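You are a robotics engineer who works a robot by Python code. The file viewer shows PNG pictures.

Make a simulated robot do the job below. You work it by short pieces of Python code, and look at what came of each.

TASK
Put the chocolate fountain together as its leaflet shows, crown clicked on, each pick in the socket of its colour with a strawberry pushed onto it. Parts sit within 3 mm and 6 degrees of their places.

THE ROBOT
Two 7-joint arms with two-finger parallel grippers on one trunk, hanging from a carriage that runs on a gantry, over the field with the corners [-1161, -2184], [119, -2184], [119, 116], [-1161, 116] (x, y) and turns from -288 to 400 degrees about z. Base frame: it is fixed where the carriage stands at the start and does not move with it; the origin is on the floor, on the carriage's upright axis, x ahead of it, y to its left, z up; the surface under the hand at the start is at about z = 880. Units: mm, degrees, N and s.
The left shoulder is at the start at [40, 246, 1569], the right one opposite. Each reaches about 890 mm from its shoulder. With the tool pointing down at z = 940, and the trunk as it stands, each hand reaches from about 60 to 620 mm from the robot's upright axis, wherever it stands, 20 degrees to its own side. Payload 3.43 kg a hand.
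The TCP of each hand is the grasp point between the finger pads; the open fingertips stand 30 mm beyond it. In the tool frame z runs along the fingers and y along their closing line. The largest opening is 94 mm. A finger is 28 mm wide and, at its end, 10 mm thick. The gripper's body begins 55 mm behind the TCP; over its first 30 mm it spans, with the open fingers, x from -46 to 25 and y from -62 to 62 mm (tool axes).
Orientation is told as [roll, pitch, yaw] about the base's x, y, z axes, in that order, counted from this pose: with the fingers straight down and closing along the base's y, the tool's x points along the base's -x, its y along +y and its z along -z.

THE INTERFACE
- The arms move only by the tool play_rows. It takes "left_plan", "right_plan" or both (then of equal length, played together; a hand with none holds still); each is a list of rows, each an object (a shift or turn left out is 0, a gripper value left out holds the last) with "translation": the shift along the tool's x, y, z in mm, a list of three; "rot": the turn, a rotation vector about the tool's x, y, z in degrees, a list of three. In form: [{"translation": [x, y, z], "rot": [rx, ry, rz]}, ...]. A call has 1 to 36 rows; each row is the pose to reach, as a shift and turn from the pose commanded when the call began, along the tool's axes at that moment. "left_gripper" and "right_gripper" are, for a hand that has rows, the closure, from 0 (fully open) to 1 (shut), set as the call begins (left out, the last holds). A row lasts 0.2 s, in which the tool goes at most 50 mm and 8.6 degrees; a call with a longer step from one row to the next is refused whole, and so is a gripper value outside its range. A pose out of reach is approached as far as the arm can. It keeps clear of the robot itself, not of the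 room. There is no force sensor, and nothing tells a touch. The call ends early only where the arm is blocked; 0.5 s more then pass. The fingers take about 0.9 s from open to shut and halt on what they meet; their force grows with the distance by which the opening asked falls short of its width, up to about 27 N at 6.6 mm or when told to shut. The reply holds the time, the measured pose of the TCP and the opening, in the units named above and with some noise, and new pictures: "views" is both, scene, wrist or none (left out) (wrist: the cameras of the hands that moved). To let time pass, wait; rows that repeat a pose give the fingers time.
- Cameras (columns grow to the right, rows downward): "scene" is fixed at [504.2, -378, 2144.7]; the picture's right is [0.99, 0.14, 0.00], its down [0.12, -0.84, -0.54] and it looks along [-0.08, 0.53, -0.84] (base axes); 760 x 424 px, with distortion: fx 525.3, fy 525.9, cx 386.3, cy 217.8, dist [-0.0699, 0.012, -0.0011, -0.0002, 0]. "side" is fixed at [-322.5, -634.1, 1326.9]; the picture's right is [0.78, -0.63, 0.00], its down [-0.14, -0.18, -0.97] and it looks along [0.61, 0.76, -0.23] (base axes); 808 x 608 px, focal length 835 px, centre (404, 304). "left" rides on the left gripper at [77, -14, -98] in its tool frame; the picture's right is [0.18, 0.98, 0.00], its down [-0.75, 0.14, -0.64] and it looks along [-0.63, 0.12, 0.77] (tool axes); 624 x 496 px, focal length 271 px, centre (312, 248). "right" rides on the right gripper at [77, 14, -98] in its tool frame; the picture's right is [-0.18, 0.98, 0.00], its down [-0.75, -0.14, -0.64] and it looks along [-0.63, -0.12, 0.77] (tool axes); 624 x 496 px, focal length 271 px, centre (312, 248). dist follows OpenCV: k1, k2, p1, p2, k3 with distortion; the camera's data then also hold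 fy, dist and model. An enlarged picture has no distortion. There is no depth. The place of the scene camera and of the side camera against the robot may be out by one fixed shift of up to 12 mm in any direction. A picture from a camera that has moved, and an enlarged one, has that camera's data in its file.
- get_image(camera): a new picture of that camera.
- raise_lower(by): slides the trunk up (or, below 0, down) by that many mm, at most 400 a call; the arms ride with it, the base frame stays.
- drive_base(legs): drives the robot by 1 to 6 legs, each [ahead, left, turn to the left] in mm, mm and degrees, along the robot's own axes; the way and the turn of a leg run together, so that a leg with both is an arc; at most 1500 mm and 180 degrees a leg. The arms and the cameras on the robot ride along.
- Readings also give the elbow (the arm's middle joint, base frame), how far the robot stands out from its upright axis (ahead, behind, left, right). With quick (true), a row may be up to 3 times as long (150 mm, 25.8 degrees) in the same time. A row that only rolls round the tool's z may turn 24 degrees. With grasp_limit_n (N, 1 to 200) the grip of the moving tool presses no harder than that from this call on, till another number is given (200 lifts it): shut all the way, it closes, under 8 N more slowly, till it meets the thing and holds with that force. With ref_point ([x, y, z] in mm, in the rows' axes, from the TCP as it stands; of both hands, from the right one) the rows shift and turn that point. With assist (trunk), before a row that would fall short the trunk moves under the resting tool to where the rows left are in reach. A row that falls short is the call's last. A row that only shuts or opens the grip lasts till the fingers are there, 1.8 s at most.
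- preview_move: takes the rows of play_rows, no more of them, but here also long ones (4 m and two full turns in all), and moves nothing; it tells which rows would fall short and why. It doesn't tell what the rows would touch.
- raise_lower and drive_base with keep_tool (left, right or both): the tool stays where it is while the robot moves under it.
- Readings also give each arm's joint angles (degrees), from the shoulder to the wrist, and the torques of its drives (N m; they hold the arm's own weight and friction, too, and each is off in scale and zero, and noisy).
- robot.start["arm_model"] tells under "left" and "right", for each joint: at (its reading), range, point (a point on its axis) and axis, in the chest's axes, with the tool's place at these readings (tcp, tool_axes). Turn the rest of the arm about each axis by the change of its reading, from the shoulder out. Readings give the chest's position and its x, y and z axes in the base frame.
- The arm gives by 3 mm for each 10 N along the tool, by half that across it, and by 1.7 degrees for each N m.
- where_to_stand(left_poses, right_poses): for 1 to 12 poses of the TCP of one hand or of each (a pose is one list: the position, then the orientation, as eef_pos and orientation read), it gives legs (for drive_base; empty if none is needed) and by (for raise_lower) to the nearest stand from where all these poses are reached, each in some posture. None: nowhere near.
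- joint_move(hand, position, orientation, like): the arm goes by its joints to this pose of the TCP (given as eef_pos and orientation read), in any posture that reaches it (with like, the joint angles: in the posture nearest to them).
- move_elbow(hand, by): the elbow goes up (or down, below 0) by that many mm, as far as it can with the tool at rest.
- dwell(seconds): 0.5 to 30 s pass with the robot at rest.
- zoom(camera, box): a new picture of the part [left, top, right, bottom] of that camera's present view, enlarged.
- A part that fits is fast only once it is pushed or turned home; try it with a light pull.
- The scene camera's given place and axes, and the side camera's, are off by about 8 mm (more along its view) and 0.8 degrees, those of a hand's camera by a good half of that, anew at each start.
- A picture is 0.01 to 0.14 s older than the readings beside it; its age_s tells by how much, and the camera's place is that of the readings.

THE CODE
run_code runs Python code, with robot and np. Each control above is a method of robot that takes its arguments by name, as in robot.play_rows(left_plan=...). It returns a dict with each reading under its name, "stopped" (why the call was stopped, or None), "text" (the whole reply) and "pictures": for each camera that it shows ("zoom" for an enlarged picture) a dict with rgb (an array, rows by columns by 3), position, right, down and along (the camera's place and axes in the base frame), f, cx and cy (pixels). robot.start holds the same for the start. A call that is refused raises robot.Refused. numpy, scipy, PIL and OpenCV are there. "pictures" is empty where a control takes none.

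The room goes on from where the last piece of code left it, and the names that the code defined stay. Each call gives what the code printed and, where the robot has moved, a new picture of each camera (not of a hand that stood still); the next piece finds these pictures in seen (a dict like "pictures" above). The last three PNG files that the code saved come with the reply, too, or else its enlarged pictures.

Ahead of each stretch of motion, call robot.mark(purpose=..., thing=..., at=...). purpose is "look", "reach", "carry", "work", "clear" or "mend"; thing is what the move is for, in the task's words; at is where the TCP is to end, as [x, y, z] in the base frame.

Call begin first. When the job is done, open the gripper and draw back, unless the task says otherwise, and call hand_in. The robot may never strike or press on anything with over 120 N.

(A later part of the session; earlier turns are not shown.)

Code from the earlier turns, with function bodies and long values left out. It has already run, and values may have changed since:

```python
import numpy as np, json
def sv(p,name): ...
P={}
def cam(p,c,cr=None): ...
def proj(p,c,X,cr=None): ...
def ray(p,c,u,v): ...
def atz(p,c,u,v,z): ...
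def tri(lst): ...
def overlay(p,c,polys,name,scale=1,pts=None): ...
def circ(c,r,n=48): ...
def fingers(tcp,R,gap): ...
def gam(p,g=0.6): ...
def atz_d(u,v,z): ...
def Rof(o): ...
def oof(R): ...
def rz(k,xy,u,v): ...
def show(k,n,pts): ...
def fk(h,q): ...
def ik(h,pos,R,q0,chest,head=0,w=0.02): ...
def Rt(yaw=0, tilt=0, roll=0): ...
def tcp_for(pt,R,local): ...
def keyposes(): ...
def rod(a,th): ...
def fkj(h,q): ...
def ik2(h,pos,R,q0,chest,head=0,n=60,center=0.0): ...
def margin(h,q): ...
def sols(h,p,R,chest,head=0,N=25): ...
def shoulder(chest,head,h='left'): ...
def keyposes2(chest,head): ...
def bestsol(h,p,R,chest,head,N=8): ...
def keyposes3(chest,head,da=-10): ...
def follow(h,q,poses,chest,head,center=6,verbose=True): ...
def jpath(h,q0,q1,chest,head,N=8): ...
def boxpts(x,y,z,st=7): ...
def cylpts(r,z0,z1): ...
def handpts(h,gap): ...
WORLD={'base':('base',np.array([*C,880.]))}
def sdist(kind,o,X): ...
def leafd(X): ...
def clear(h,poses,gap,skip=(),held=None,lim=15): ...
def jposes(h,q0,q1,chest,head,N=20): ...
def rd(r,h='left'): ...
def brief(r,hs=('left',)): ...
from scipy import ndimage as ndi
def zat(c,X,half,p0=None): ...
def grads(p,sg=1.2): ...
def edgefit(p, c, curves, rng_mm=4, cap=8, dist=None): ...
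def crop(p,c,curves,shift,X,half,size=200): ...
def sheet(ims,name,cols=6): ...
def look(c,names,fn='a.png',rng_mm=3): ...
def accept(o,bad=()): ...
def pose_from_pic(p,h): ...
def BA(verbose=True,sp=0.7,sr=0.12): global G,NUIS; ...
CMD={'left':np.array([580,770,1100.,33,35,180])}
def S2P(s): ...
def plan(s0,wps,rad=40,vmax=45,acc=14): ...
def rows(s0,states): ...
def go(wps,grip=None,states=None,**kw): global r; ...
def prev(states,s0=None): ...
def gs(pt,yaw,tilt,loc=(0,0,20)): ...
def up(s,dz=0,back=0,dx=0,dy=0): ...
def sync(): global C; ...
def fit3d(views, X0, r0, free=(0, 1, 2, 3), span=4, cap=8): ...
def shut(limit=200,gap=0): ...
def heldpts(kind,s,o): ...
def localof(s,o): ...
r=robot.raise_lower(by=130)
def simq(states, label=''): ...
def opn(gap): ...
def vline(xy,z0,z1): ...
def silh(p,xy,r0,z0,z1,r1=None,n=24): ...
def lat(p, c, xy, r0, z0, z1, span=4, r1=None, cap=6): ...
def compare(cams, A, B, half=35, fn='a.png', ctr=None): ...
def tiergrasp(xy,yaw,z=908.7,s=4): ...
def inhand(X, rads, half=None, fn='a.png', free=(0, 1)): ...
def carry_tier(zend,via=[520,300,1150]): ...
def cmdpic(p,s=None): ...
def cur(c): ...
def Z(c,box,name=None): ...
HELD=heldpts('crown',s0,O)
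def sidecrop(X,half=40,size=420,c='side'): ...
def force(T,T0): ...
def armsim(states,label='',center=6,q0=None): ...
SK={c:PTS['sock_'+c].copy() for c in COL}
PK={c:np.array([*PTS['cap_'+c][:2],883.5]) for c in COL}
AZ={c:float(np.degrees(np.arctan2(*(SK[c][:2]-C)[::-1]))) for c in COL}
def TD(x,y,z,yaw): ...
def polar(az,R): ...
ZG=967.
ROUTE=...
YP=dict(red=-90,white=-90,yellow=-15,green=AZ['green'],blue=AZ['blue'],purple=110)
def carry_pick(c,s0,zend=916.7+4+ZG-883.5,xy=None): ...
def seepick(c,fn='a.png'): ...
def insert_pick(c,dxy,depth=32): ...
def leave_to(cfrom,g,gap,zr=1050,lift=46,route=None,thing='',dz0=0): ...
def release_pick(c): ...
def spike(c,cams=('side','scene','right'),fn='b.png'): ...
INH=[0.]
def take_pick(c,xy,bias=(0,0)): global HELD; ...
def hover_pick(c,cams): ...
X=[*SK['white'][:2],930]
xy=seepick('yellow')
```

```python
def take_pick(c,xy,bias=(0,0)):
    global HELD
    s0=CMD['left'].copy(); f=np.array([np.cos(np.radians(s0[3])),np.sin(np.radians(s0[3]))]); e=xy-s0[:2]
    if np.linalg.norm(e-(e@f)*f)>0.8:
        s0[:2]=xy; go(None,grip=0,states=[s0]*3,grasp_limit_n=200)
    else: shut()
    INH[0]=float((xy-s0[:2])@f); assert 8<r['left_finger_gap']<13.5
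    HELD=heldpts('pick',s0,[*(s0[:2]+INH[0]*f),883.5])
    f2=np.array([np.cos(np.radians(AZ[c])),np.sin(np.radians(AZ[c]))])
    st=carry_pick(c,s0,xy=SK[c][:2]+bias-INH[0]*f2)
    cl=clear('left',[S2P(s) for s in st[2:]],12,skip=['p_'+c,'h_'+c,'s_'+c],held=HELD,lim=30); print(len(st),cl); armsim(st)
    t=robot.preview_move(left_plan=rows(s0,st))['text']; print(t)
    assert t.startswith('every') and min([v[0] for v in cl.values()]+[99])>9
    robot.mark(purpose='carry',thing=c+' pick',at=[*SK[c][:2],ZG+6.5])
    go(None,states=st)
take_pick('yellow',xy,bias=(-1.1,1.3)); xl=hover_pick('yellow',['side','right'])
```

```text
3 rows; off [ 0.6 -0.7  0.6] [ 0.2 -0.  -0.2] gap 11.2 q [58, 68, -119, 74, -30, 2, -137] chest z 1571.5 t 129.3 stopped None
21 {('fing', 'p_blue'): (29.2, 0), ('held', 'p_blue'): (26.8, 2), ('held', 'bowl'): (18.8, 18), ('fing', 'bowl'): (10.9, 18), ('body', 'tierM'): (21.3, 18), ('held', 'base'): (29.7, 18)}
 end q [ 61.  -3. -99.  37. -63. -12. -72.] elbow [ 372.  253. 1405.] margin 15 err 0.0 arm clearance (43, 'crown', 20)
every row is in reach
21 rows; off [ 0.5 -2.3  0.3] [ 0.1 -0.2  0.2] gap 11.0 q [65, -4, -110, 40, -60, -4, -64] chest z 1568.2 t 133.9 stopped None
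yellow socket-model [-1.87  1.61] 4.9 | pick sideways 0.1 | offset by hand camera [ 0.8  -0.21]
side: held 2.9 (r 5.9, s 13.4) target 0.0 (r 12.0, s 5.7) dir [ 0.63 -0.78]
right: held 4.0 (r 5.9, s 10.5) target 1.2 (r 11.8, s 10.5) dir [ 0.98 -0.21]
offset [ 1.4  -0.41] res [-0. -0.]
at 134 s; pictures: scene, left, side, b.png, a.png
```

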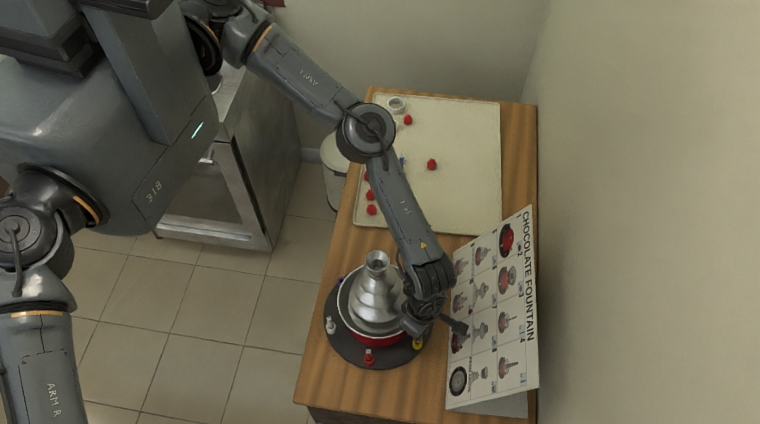

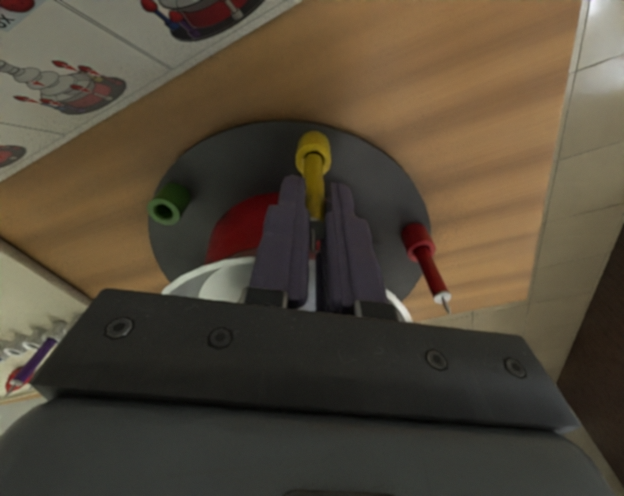

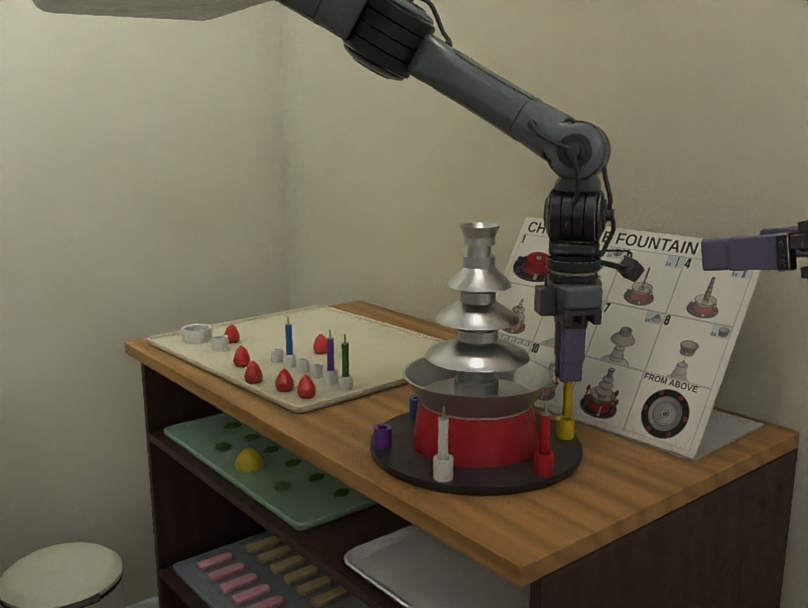

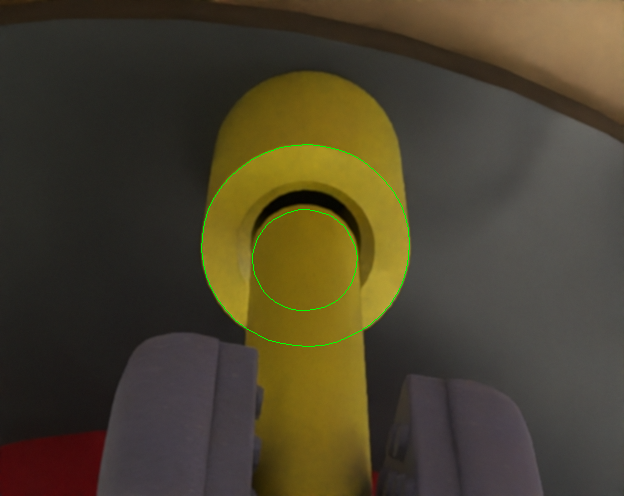

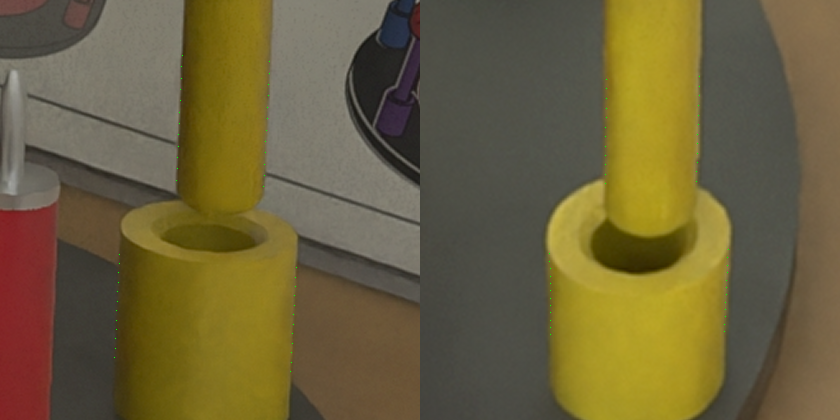

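```python
insert_pick('yellow',[-1.35,0.45],32.5)
X=[*SK['yellow'][:2],930]; sheet([sidecrop(X,45),sidecrop(X,45,c='right')],'c.png',3)
assert rd(r)[0][2]-CMD['left'][2]<4.5
release_pick('yellow')
leave_to('yellow',TD(*PK['green'][:2],ZG,YP['green']),26,thing='green pick',route=[(*polar(0,160),-10),(*polar(52,205),25)])
xy=seepick('green'); v=spike('yellow')
```

```text
5 rows; off [ 0.5 -0.4  3.9] [0.1 0.2 0.1] gap 11.0 q [61, -9, -113, 28, -57, 1, -68] chest z 1568.4 t 135.3 stopped None
force [-2.3  2.1  9.9]
2 rows; off [ 0.1 -0.6  0.3] [0.1 0.2 0.1] gap 25.9 q [61, -9, -113, 28, -57, 1, -68] chest z 1568.2 t 136.2 stopped None
19 {('fing', 'bowl'): (10.1, 0), ('fing', 'p_yellow'): (7.1, 0), ('fing', 'p_green'): (7.1, 17), ('fing', 'p_purple'): (14.4, 17)}
 end q [ 41.  58. -85.  88. -49. -23.   3.] elbow [ 274.  592. 1411.] margin 15 err 0.0 arm clearance (41, 'crown', 0)
every row is in reach
19 rows; off [ 0.3 -0.2  0.5] [ 0.1 -0.   0.3] gap 25.9 q [46, 57, -93, 88, -47, -21, 5] chest z 1567.8 t 140.6 stopped None
green cap [-0.5 -0.9] 4.7 | sideways top 0.2 low 0.2 dir [-0.95  0.3 ]
yellow cap [528.6  54.2 967.6   6. ] 12.4 minus socket [0.1 0.5]
at 141 s; pictures: scene, left, side, c.png, a.png, b.png
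```

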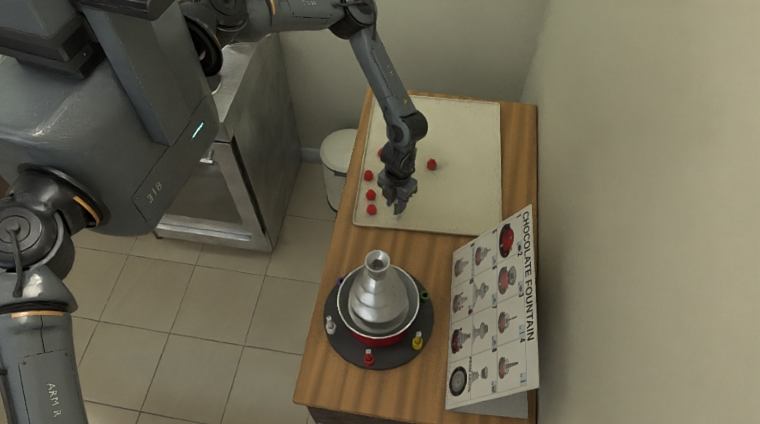

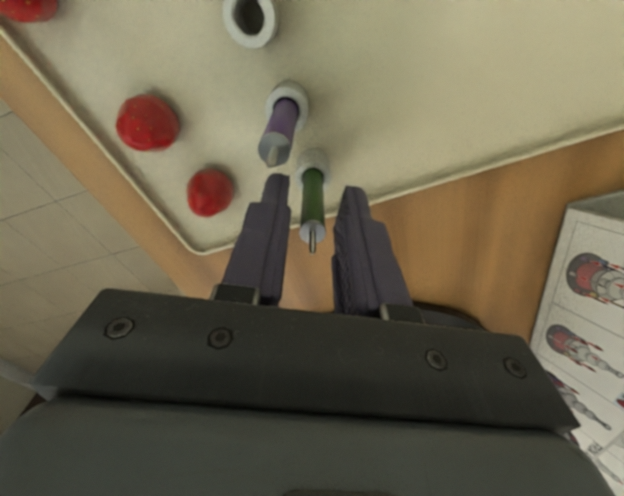

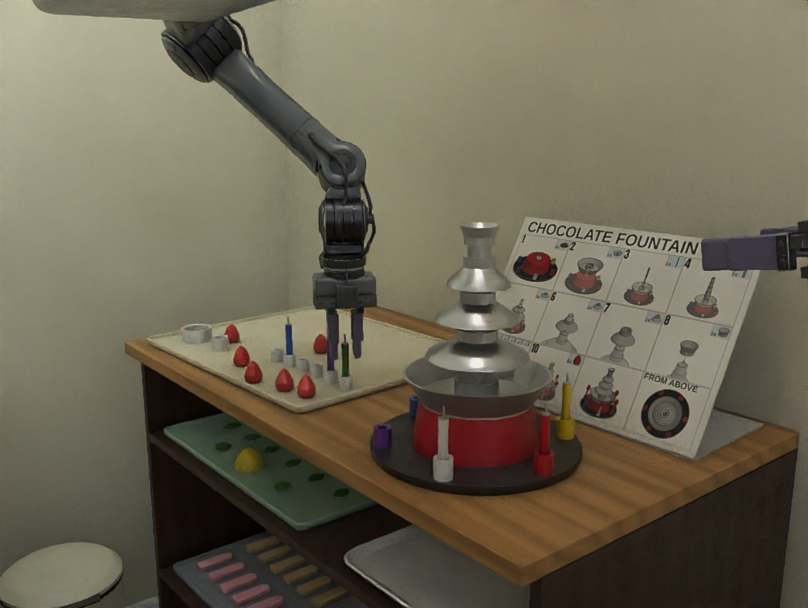

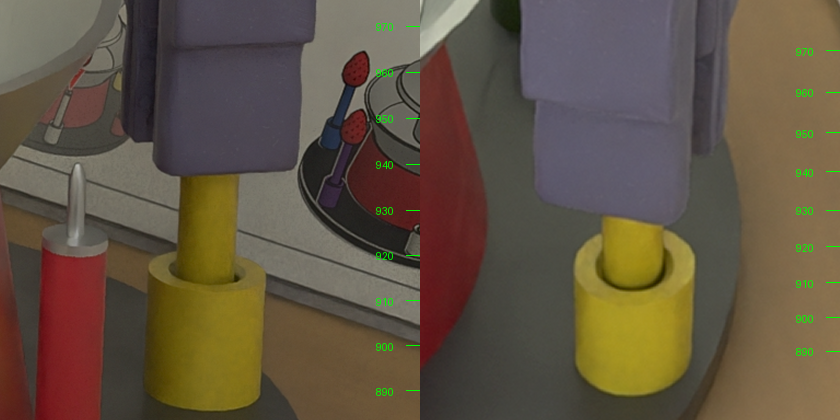

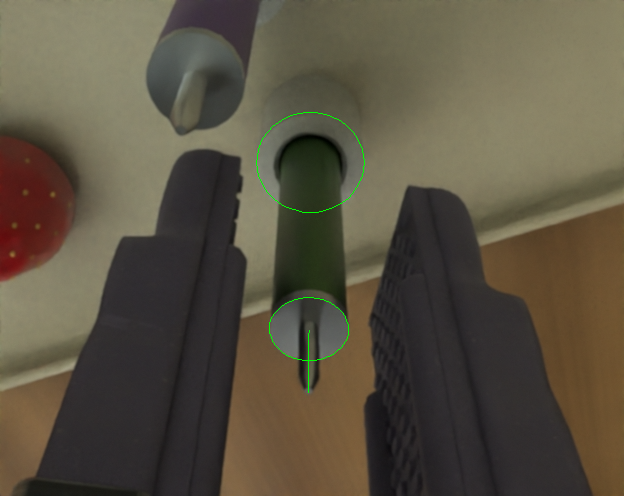

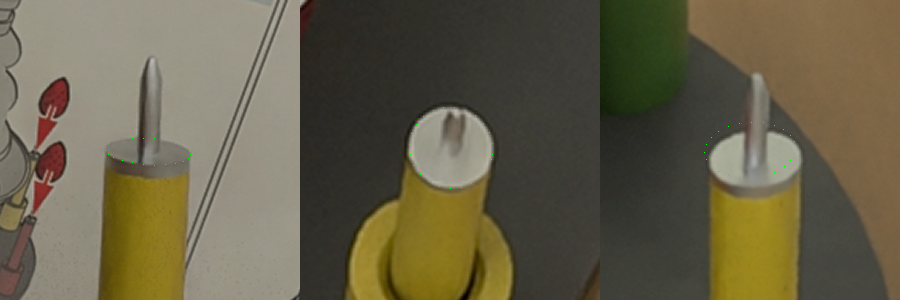

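```python
def fwd(): a=np.radians(CMD['left'][3]); return np.array([np.cos(a),np.sin(a)])
take_pick('green',xy+0.6*fwd(),bias=(-1.3,0.7)); xl=hover_pick('green',['right'])
```

```text
1 rows; off [-0.  -0.1  0.5] [ 0.1 -0.   0.3] gap 10.9 q [46, 57, -93, 88, -47, -21, 6] chest z 1567.8 t 141.4 stopped None
14 {('fing', 'p_purple'): (23.2, 0), ('held', 'p_purple'): (28.5, 0), ('held', 'bowl'): (19.6, 11), ('fing', 'bowl'): (11.9, 11), ('body', 'tierM'): (23.4, 11), ('held', 'base'): (29.7, 11)}
 end q [ 62.  20. -98.  62. -62. -15. -11.] elbow [ 390.  386. 1408.] margin 15 err 0.0 arm clearance (44, 'crown', 13)
every row is in reach
14 rows; off [ 1.8 -1.4 -0.9] [ 0.2 -0.1  0. ] gap 10.9 q [60, 20, -94, 61, -63, -18, -14] chest z 1568.0 t 144.7 stopped None
green socket-model [-2.01  0.6 ] 4.2 | pick sideways 0.2 | offset by hand camera [0.58 0.26]
right: held 3.1 (r 5.4, s 8.2) target 1.6 (r 11.5, s 4.7) dir [ 0.99 -0.16]
offset [ 0.42 -0.07] res [0.]
at 145 s; pictures: scene, left, side, b.png, a.png
```

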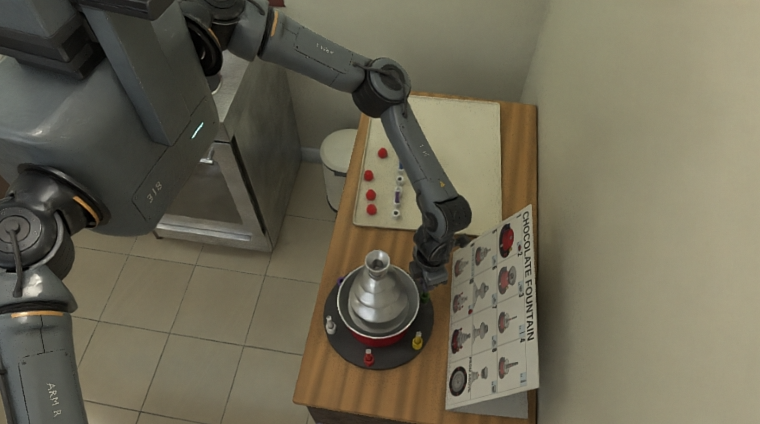

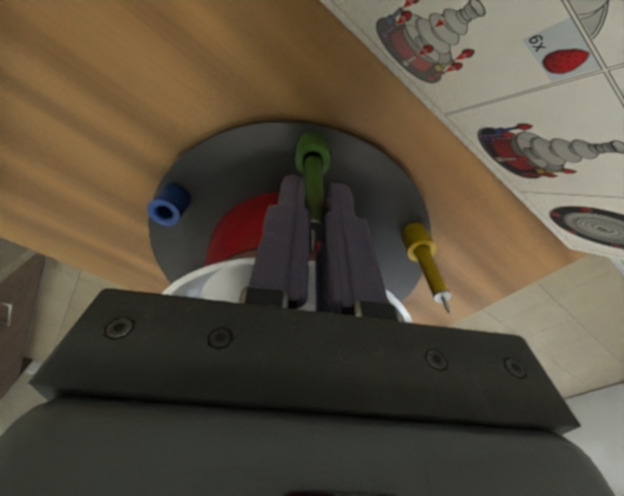

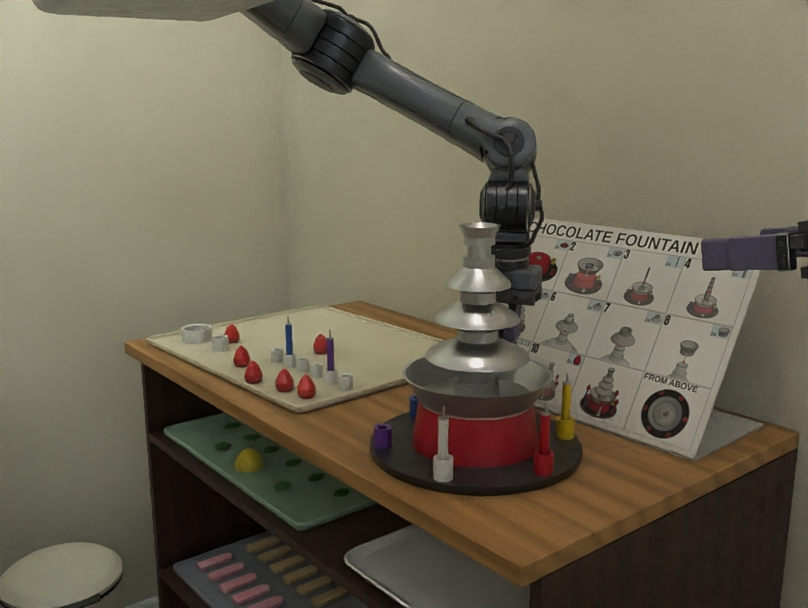

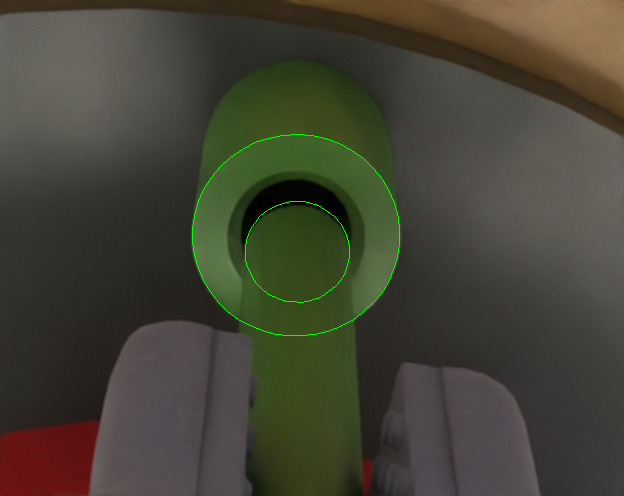

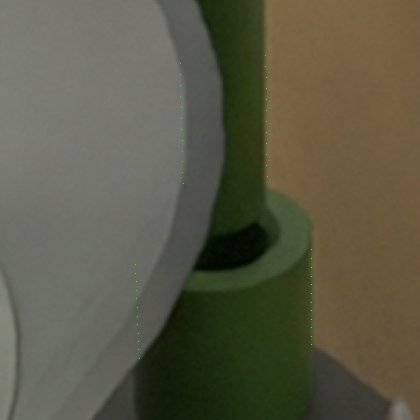

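```python
insert_pick('green',[-.35,-.1],32)
sv(zat('left',[*SK['green'][:2],920],22),'c.png')
assert rd(r)[0][2]-CMD['left'][2]<4.5
release_pick('green')
leave_to('green',TD(*PK['blue'][:2],ZG,YP['blue']),26,thing='blue pick',route=[(*polar(50,190),42)])
xy=seepick('blue'); v=spike('green',('scene','right'))
```

```text
4 rows; off [ 1.2 -0.3  1.2] [ 0.3 -0.1  0.1] gap 10.9 q [58, 17, -96, 54, -59, -16, -17] chest z 1568.2 t 145.7 stopped None
force [-1.4  1.3  8.4]
2 rows; off [ 1.1 -0.3 -0.5] [ 0.3 -0.1  0. ] gap 25.8 q [58, 17, -96, 54, -59, -16, -17] chest z 1568.0 t 146.5 stopped None
17 {('fing', 'bowl'): (12.1, 1), ('fing', 'p_green'): (7.1, 0), ('fing', 'p_blue'): (7.1, 16)}
 end q [ 34.  69. -82.  78. -42.  -8.  12.] elbow [ 232.  636. 1446.] margin 16 err 0.0 arm clearance (43, 'crown', 0)
every row is in reach
17 rows; off [ 0.4 -0.3  1.7] [ 0.   0.1 -0.1] gap 25.8 q [41, 69, -92, 78, -40, -7, 15] chest z 1568.0 t 150.5 stopped None
blue cap [-0.6  0.4] 4.6 | sideways top 0.6 low 0.5 dir [-0.99 -0.16]
green cap [531.2 172.6 979.4   6. ] 7.5 minus socket [-0.5 -5.3]
at 151 s; pictures: scene, left, side, c.png, a.png, b.png
```

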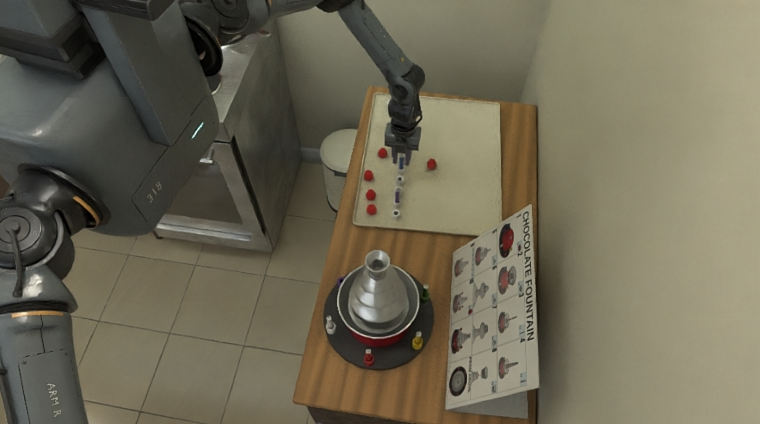

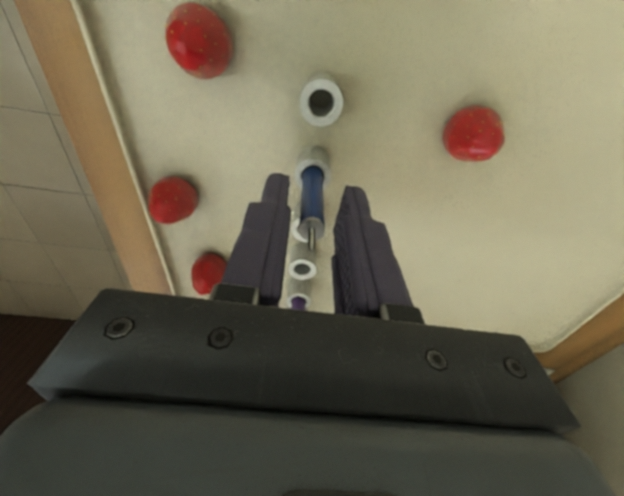

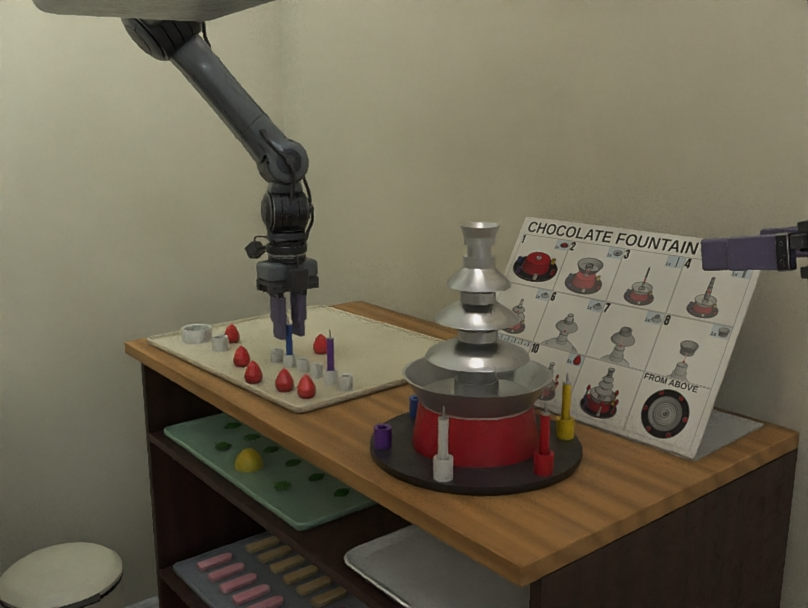

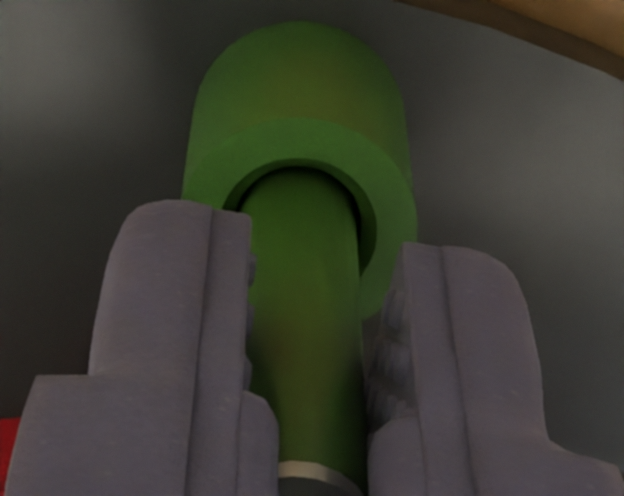

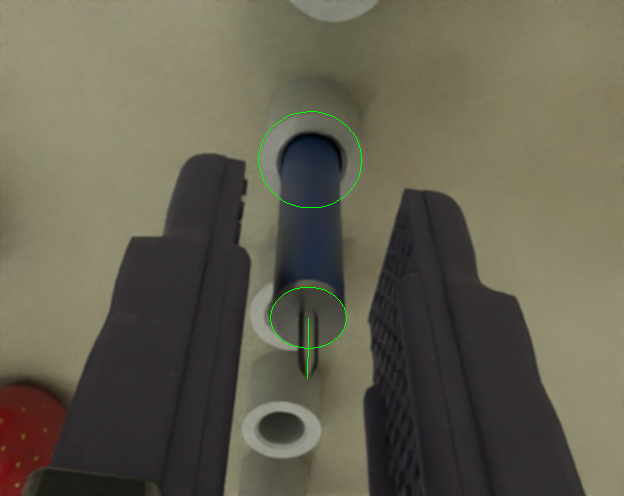

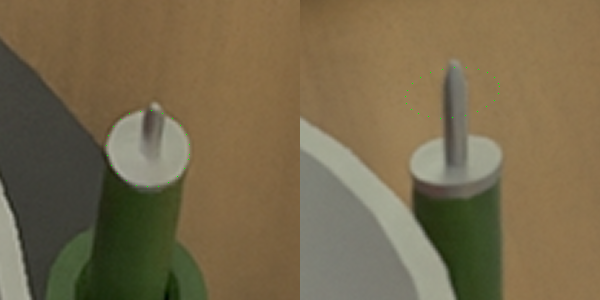

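```python
take_pick('blue',xy+0.4*fwd(),bias=(-1.2,0.3)); xl=hover_pick('blue',['side'])
```

```text
1 rows; off [ 0.5 -0.3  1.7] [ 0.   0.1 -0.1] gap 10.9 q [41, 69, -92, 78, -40, -7, 15] chest z 1568.0 t 151.3 stopped None
15 {('held', 'p_purple'): (24.5, 4), ('held', 'bowl'): (20.7, 12), ('fing', 'bowl'): (11.9, 12), ('body', 'tierM'): (23.8, 12), ('held', 'base'): (29.7, 12)}
 end q [ 55.  38. -96.  91. -61. -28.  56.] elbow [ 352.  490. 1399.] margin 12 err 0.0 arm clearance (44, 'crown', 14)
every row is in reach
15 rows; off [-0.3 -0.   0.1] [ 0.1  0.1 -0.1] gap 10.9 q [49, 38, -88, 90, -64, -31, 53] chest z 1567.7 t 154.7 stopped None
blue socket-model [-0.8  -0.32] 4.2 | pick sideways 0.4 | offset by hand camera [-0.79  0.55]
side: held 0.5 (r 6.4, s 0.8) target -0.5 (r 11.5, s 2.7) dir [ 0.76 -0.65]
offset [ 0.3  -0.26] res [0.]
at 155 s; pictures: scene, left, side, b.png, a.png
```

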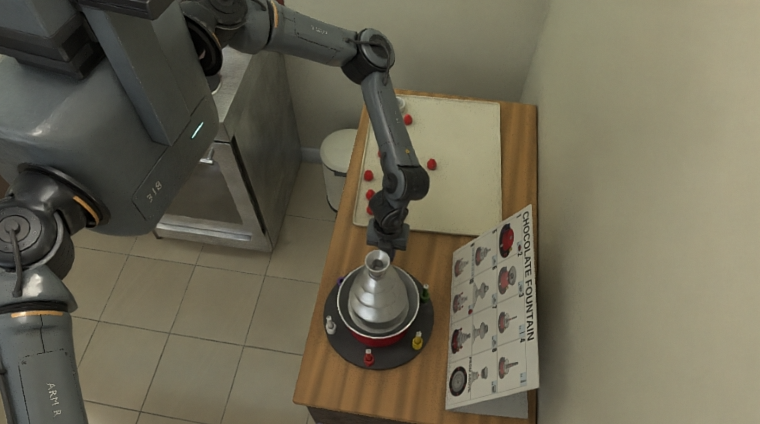

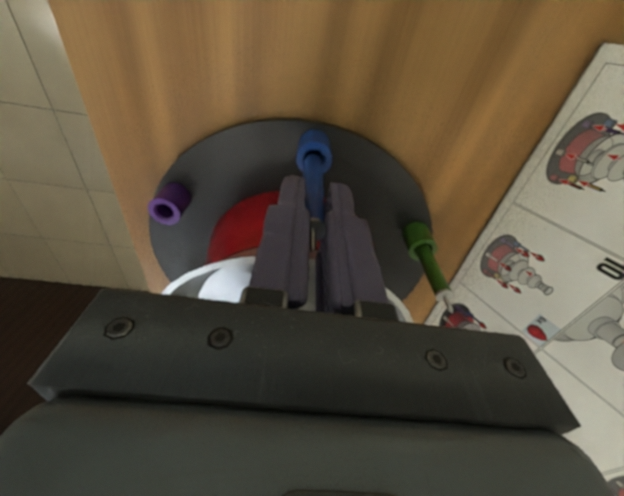

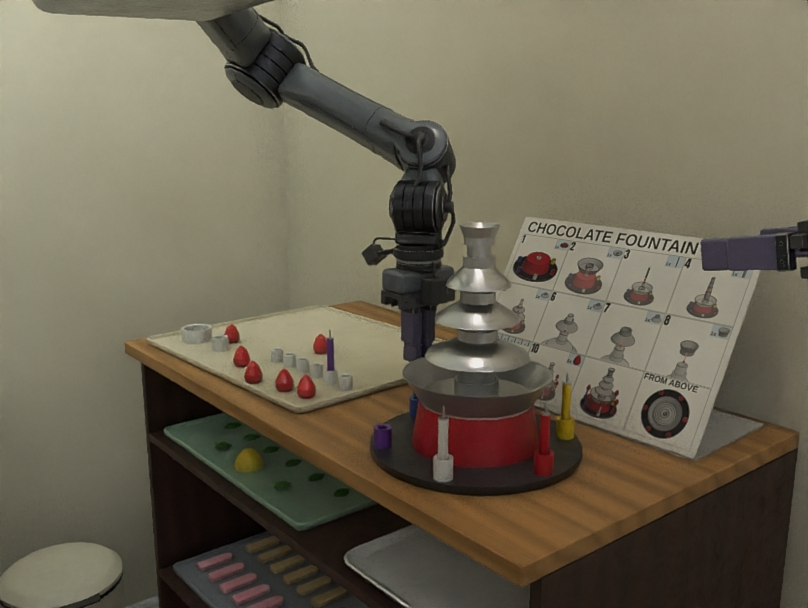

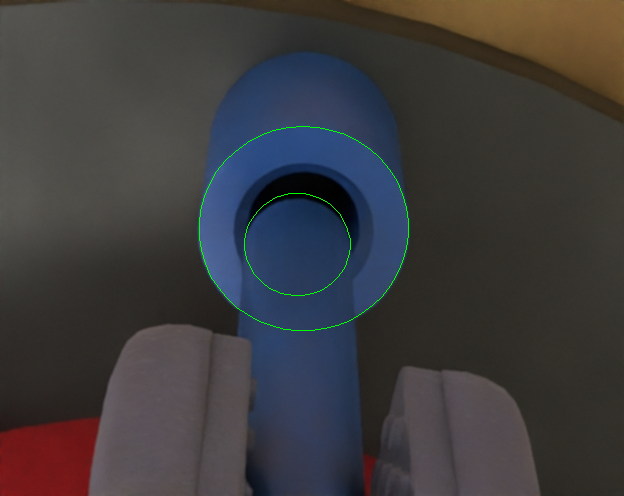

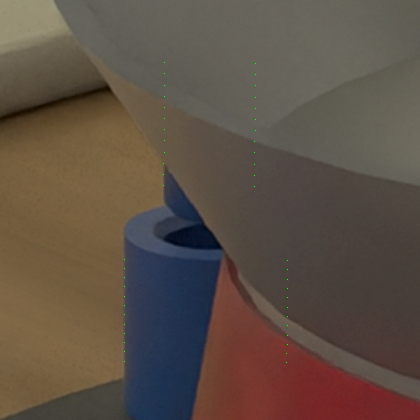

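```python
insert_pick('blue',[.65,-.1],32.5)
sv(zat('left',[*SK['blue'][:2],920],22),'c.png')
assert rd(r)[0][2]-CMD['left'][2]<4.8
release_pick('blue')
YP['purple']=120
leave_to('blue',TD(*PK['purple'][:2],ZG,YP['purple']),26,thing='purple pick',route=[])
xy=seepick('purple')
```

```text
4 rows; off [0.7 1.  3.5] [ 0.2  0.3 -0. ] gap 10.9 q [47, 36, -89, 84, -60, -30, 48] chest z 1568.0 t 155.8 stopped None
force [-3.5  3.3 15.3]
2 rows; off [ 0.3  0.6 -0.8] [ 0.2 -0.1 -0.1] gap 25.9 q [47, 36, -89, 84, -60, -31, 48] chest z 1567.5 t 156.6 stopped None
12 {('fing', 'bowl'): (12.4, 1), ('fing', 'p_blue'): (7.1, 0), ('fing', 'p_purple'): (7.1, 11)}
 end q [ 39.  61. -84.  87. -47. -20.  56.] elbow [ 261.  608. 1421.] margin 16 err 0.0 arm clearance (43, 'crown', 0)
every row is in reach
12 rows; off [-0.1 -0.3 -0.2] [ 0.1 -0.  -0.1] gap 25.9 q [40, 61, -86, 86, -47, -19, 56] chest z 1567.2 t 159.4 stopped None
purple cap [ 0.2 -1.5] 4.7 | sideways top 0.8 low 0.8 dir [-0.76 -0.65]
at 159 s; pictures: scene, left, side, c.png, a.png
```

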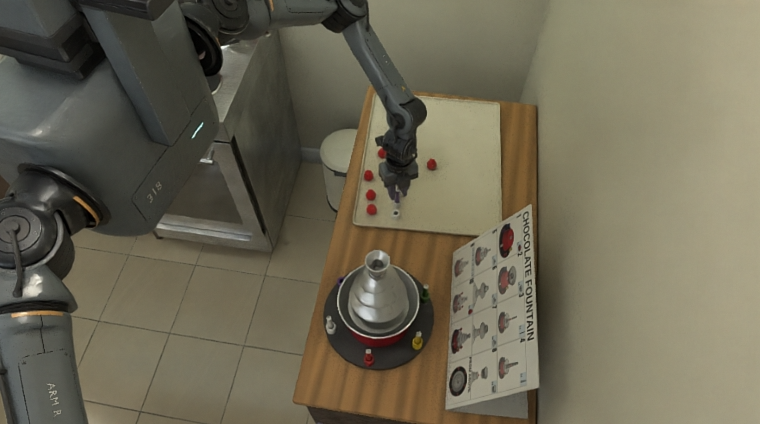

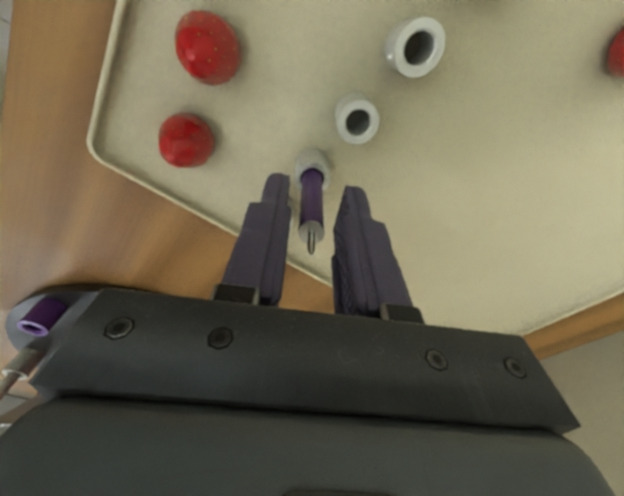

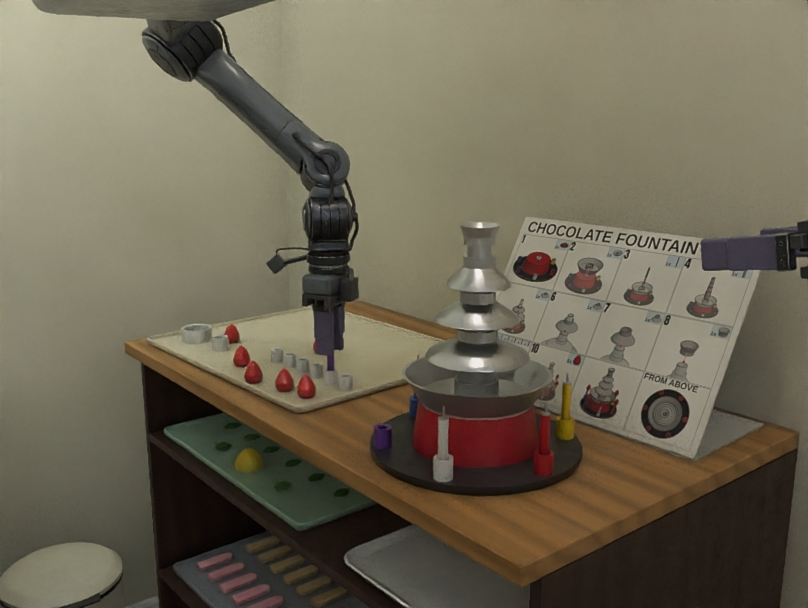

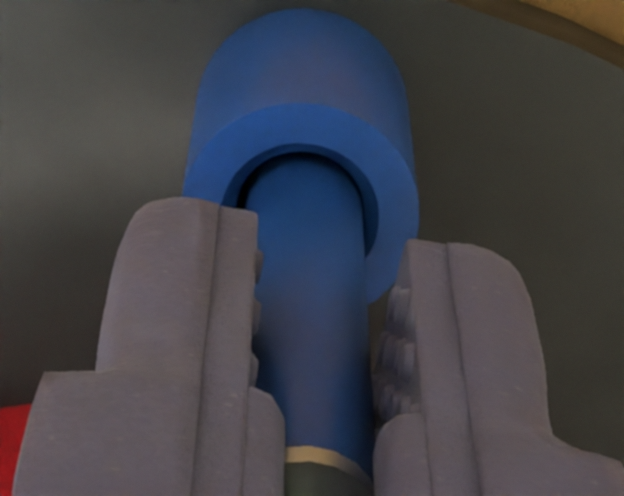

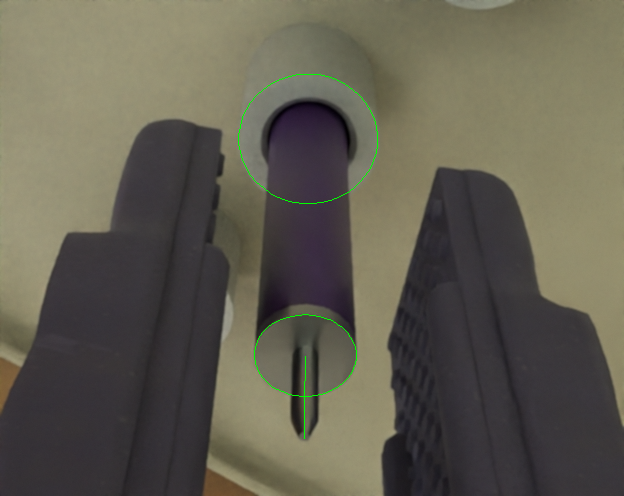

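```python
ROUTE['purple']=[(*polar(125,185),140)]
take_pick('purple',xy+0.3*fwd(),bias=(-0.3,0.3)); xl=hover_pick('purple',['side'])
```

```text
1 rows; off [0.2 0.6 0.3] [ 0.1 -0.  -0.1] gap 10.8 q [40, 61, -86, 87, -47, -19, 56] chest z 1567.2 t 160.1 stopped None
14 {('held', 'bowl'): (20.9, 11), ('fing', 'bowl'): (14.0, 10), ('body', 'tierM'): (25.3, 11), ('held', 'base'): (29.7, 11)}
 end q [ 48.  32. -96. 102. -67. -41. 132.] elbow [ 338.  462. 1360.] margin 9 err 0.0 arm clearance (40, 'crown', 13)
every row is in reach
14 rows; off [ 1.4 -0.4  0.9] [-0.   0.4 -0. ] gap 10.8 q [51, 31, -100, 102, -65, -39, 133] chest z 1567.3 t 163.4 stopped None
purple socket-model [-0.59  0.03] 3.9 | pick sideways 0.2 | offset by hand camera [0.22 0.08]
side: held 1.0 (r 5.9, s 14.6) target 0.0 (r 12.0, s 6.5) dir [ 0.79 -0.61]
offset [-0.43  0.33] res [-0.]
at 163 s; pictures: scene, left, side, b.png, a.png
```

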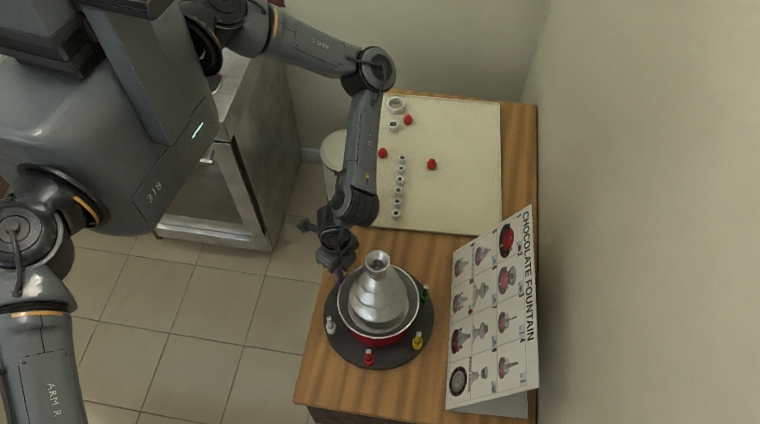

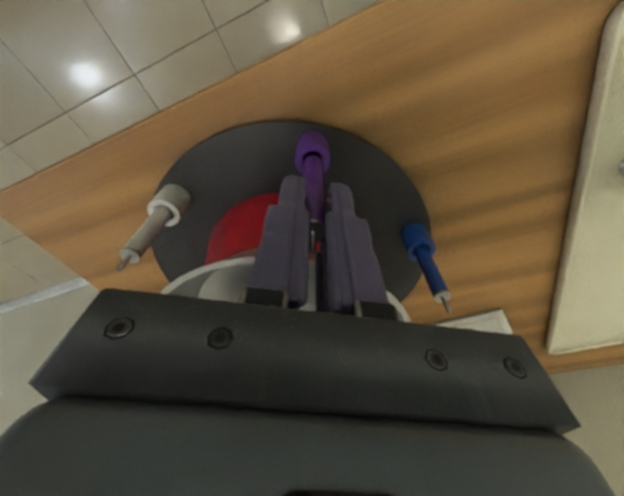

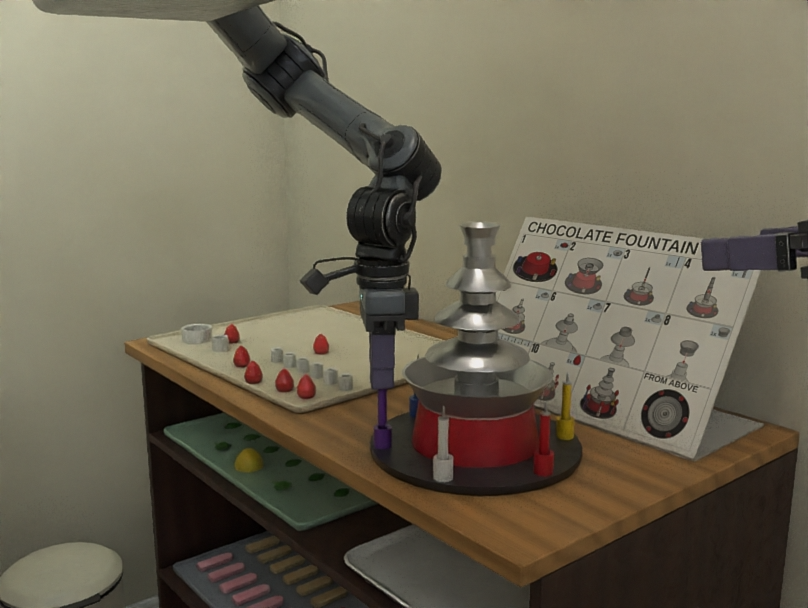

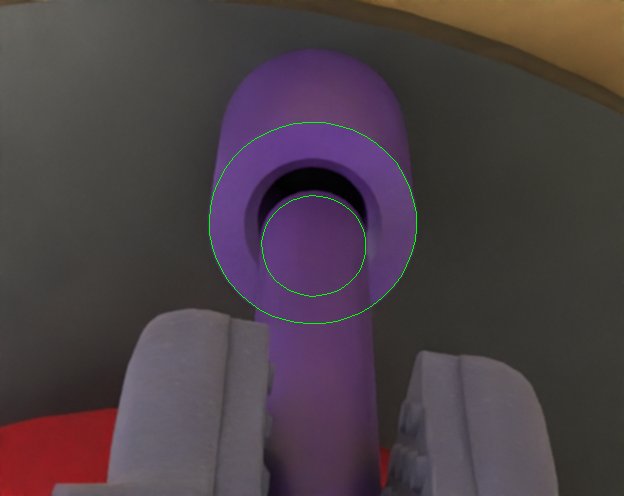

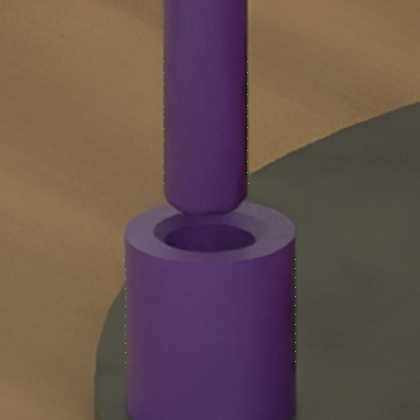

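```python
insert_pick('purple',[.35,-.35],32.3)
def redmask(p):
    a=np.asarray(p['rgb']).astype(float); return (a[...,0]-np.maximum(a[...,1],a[...,2]))/(a.sum(2)+15)
SBN=['sb1','sb2','sb5','sb3','sb6','sb4']; ims=[]
for n in SBN:
    X=WORLD[n][1]+[0,0,17]
    for c in('side','scene'): ims.append(crop(zat(c,X,24),c,[],np.zeros(2),X,24,210))
sheet(ims[0::2]+ims[1::2],'a.png',6)
X=np.array([352.2,425.8,901]); p=zat('side',X,24); m=redmask(p)>0.13
m=ndi.binary_fill_holes(m); lab,_=ndi.label(m); u,v=proj(p,'side',X).astype(int); m=lab==lab[v,u]; P['s_sb']=p
rowsv=np.where(m.any(1))[0]
for vv in rowsv[::8]:
    uu=np.where(m[vv])[0]; print(rz('s_sb',X,uu[0],vv+.5),rz('s_sb',X,uu[-1]+1,vv+.5),end=' | ')
sv(p,'b.png')
```

```text
4 rows; off [ 0.6 -0.4  4. ] [ 0.1  0.4 -0.2] gap 10.8 q [48, 30, -101, 97, -59, -39, 128] chest z 1567.5 t 164.4 stopped None
force [-1.6  2.6 10.7]
(-1.4, 920.3) (-0.1, 920.2) | (-4.3, 918.2) (3.2, 917.9) | (-6.7, 916.1) (5.8, 915.6) | (-8.6, 914.0) (7.8, 913.3) | (-10.0, 911.8) (9.1, 911.0) | (-11.1, 909.7) (9.8, 908.8) | (-11.9, 907.5) (10.8, 906.6) | (-12.8, 905.3) (11.5, 904.3) | (-13.9, 903.2) (12.5, 902.1) | (-14.7, 901.0) (13.5, 899.8) | (-15.3, 898.8) (13.5, 897.6) | (-15.4, 896.6) (13.7, 895.4) | (-15.2, 894.4) (13.6, 893.2) | (-15.2, 892.2) (13.6, 890.9) | (-15.0, 889.9) (13.2, 888.7) | (-14.0, 887.7) (12.1, 886.5) | (-12.3, 885.3) (10.8, 884.4) | (-11.3, 883.1) (9.4, 882.2) | (-8.2, 880.7) (4.4, 880.1) |
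at 164 s; pictures: scene, left, side, a.png, b.png
```

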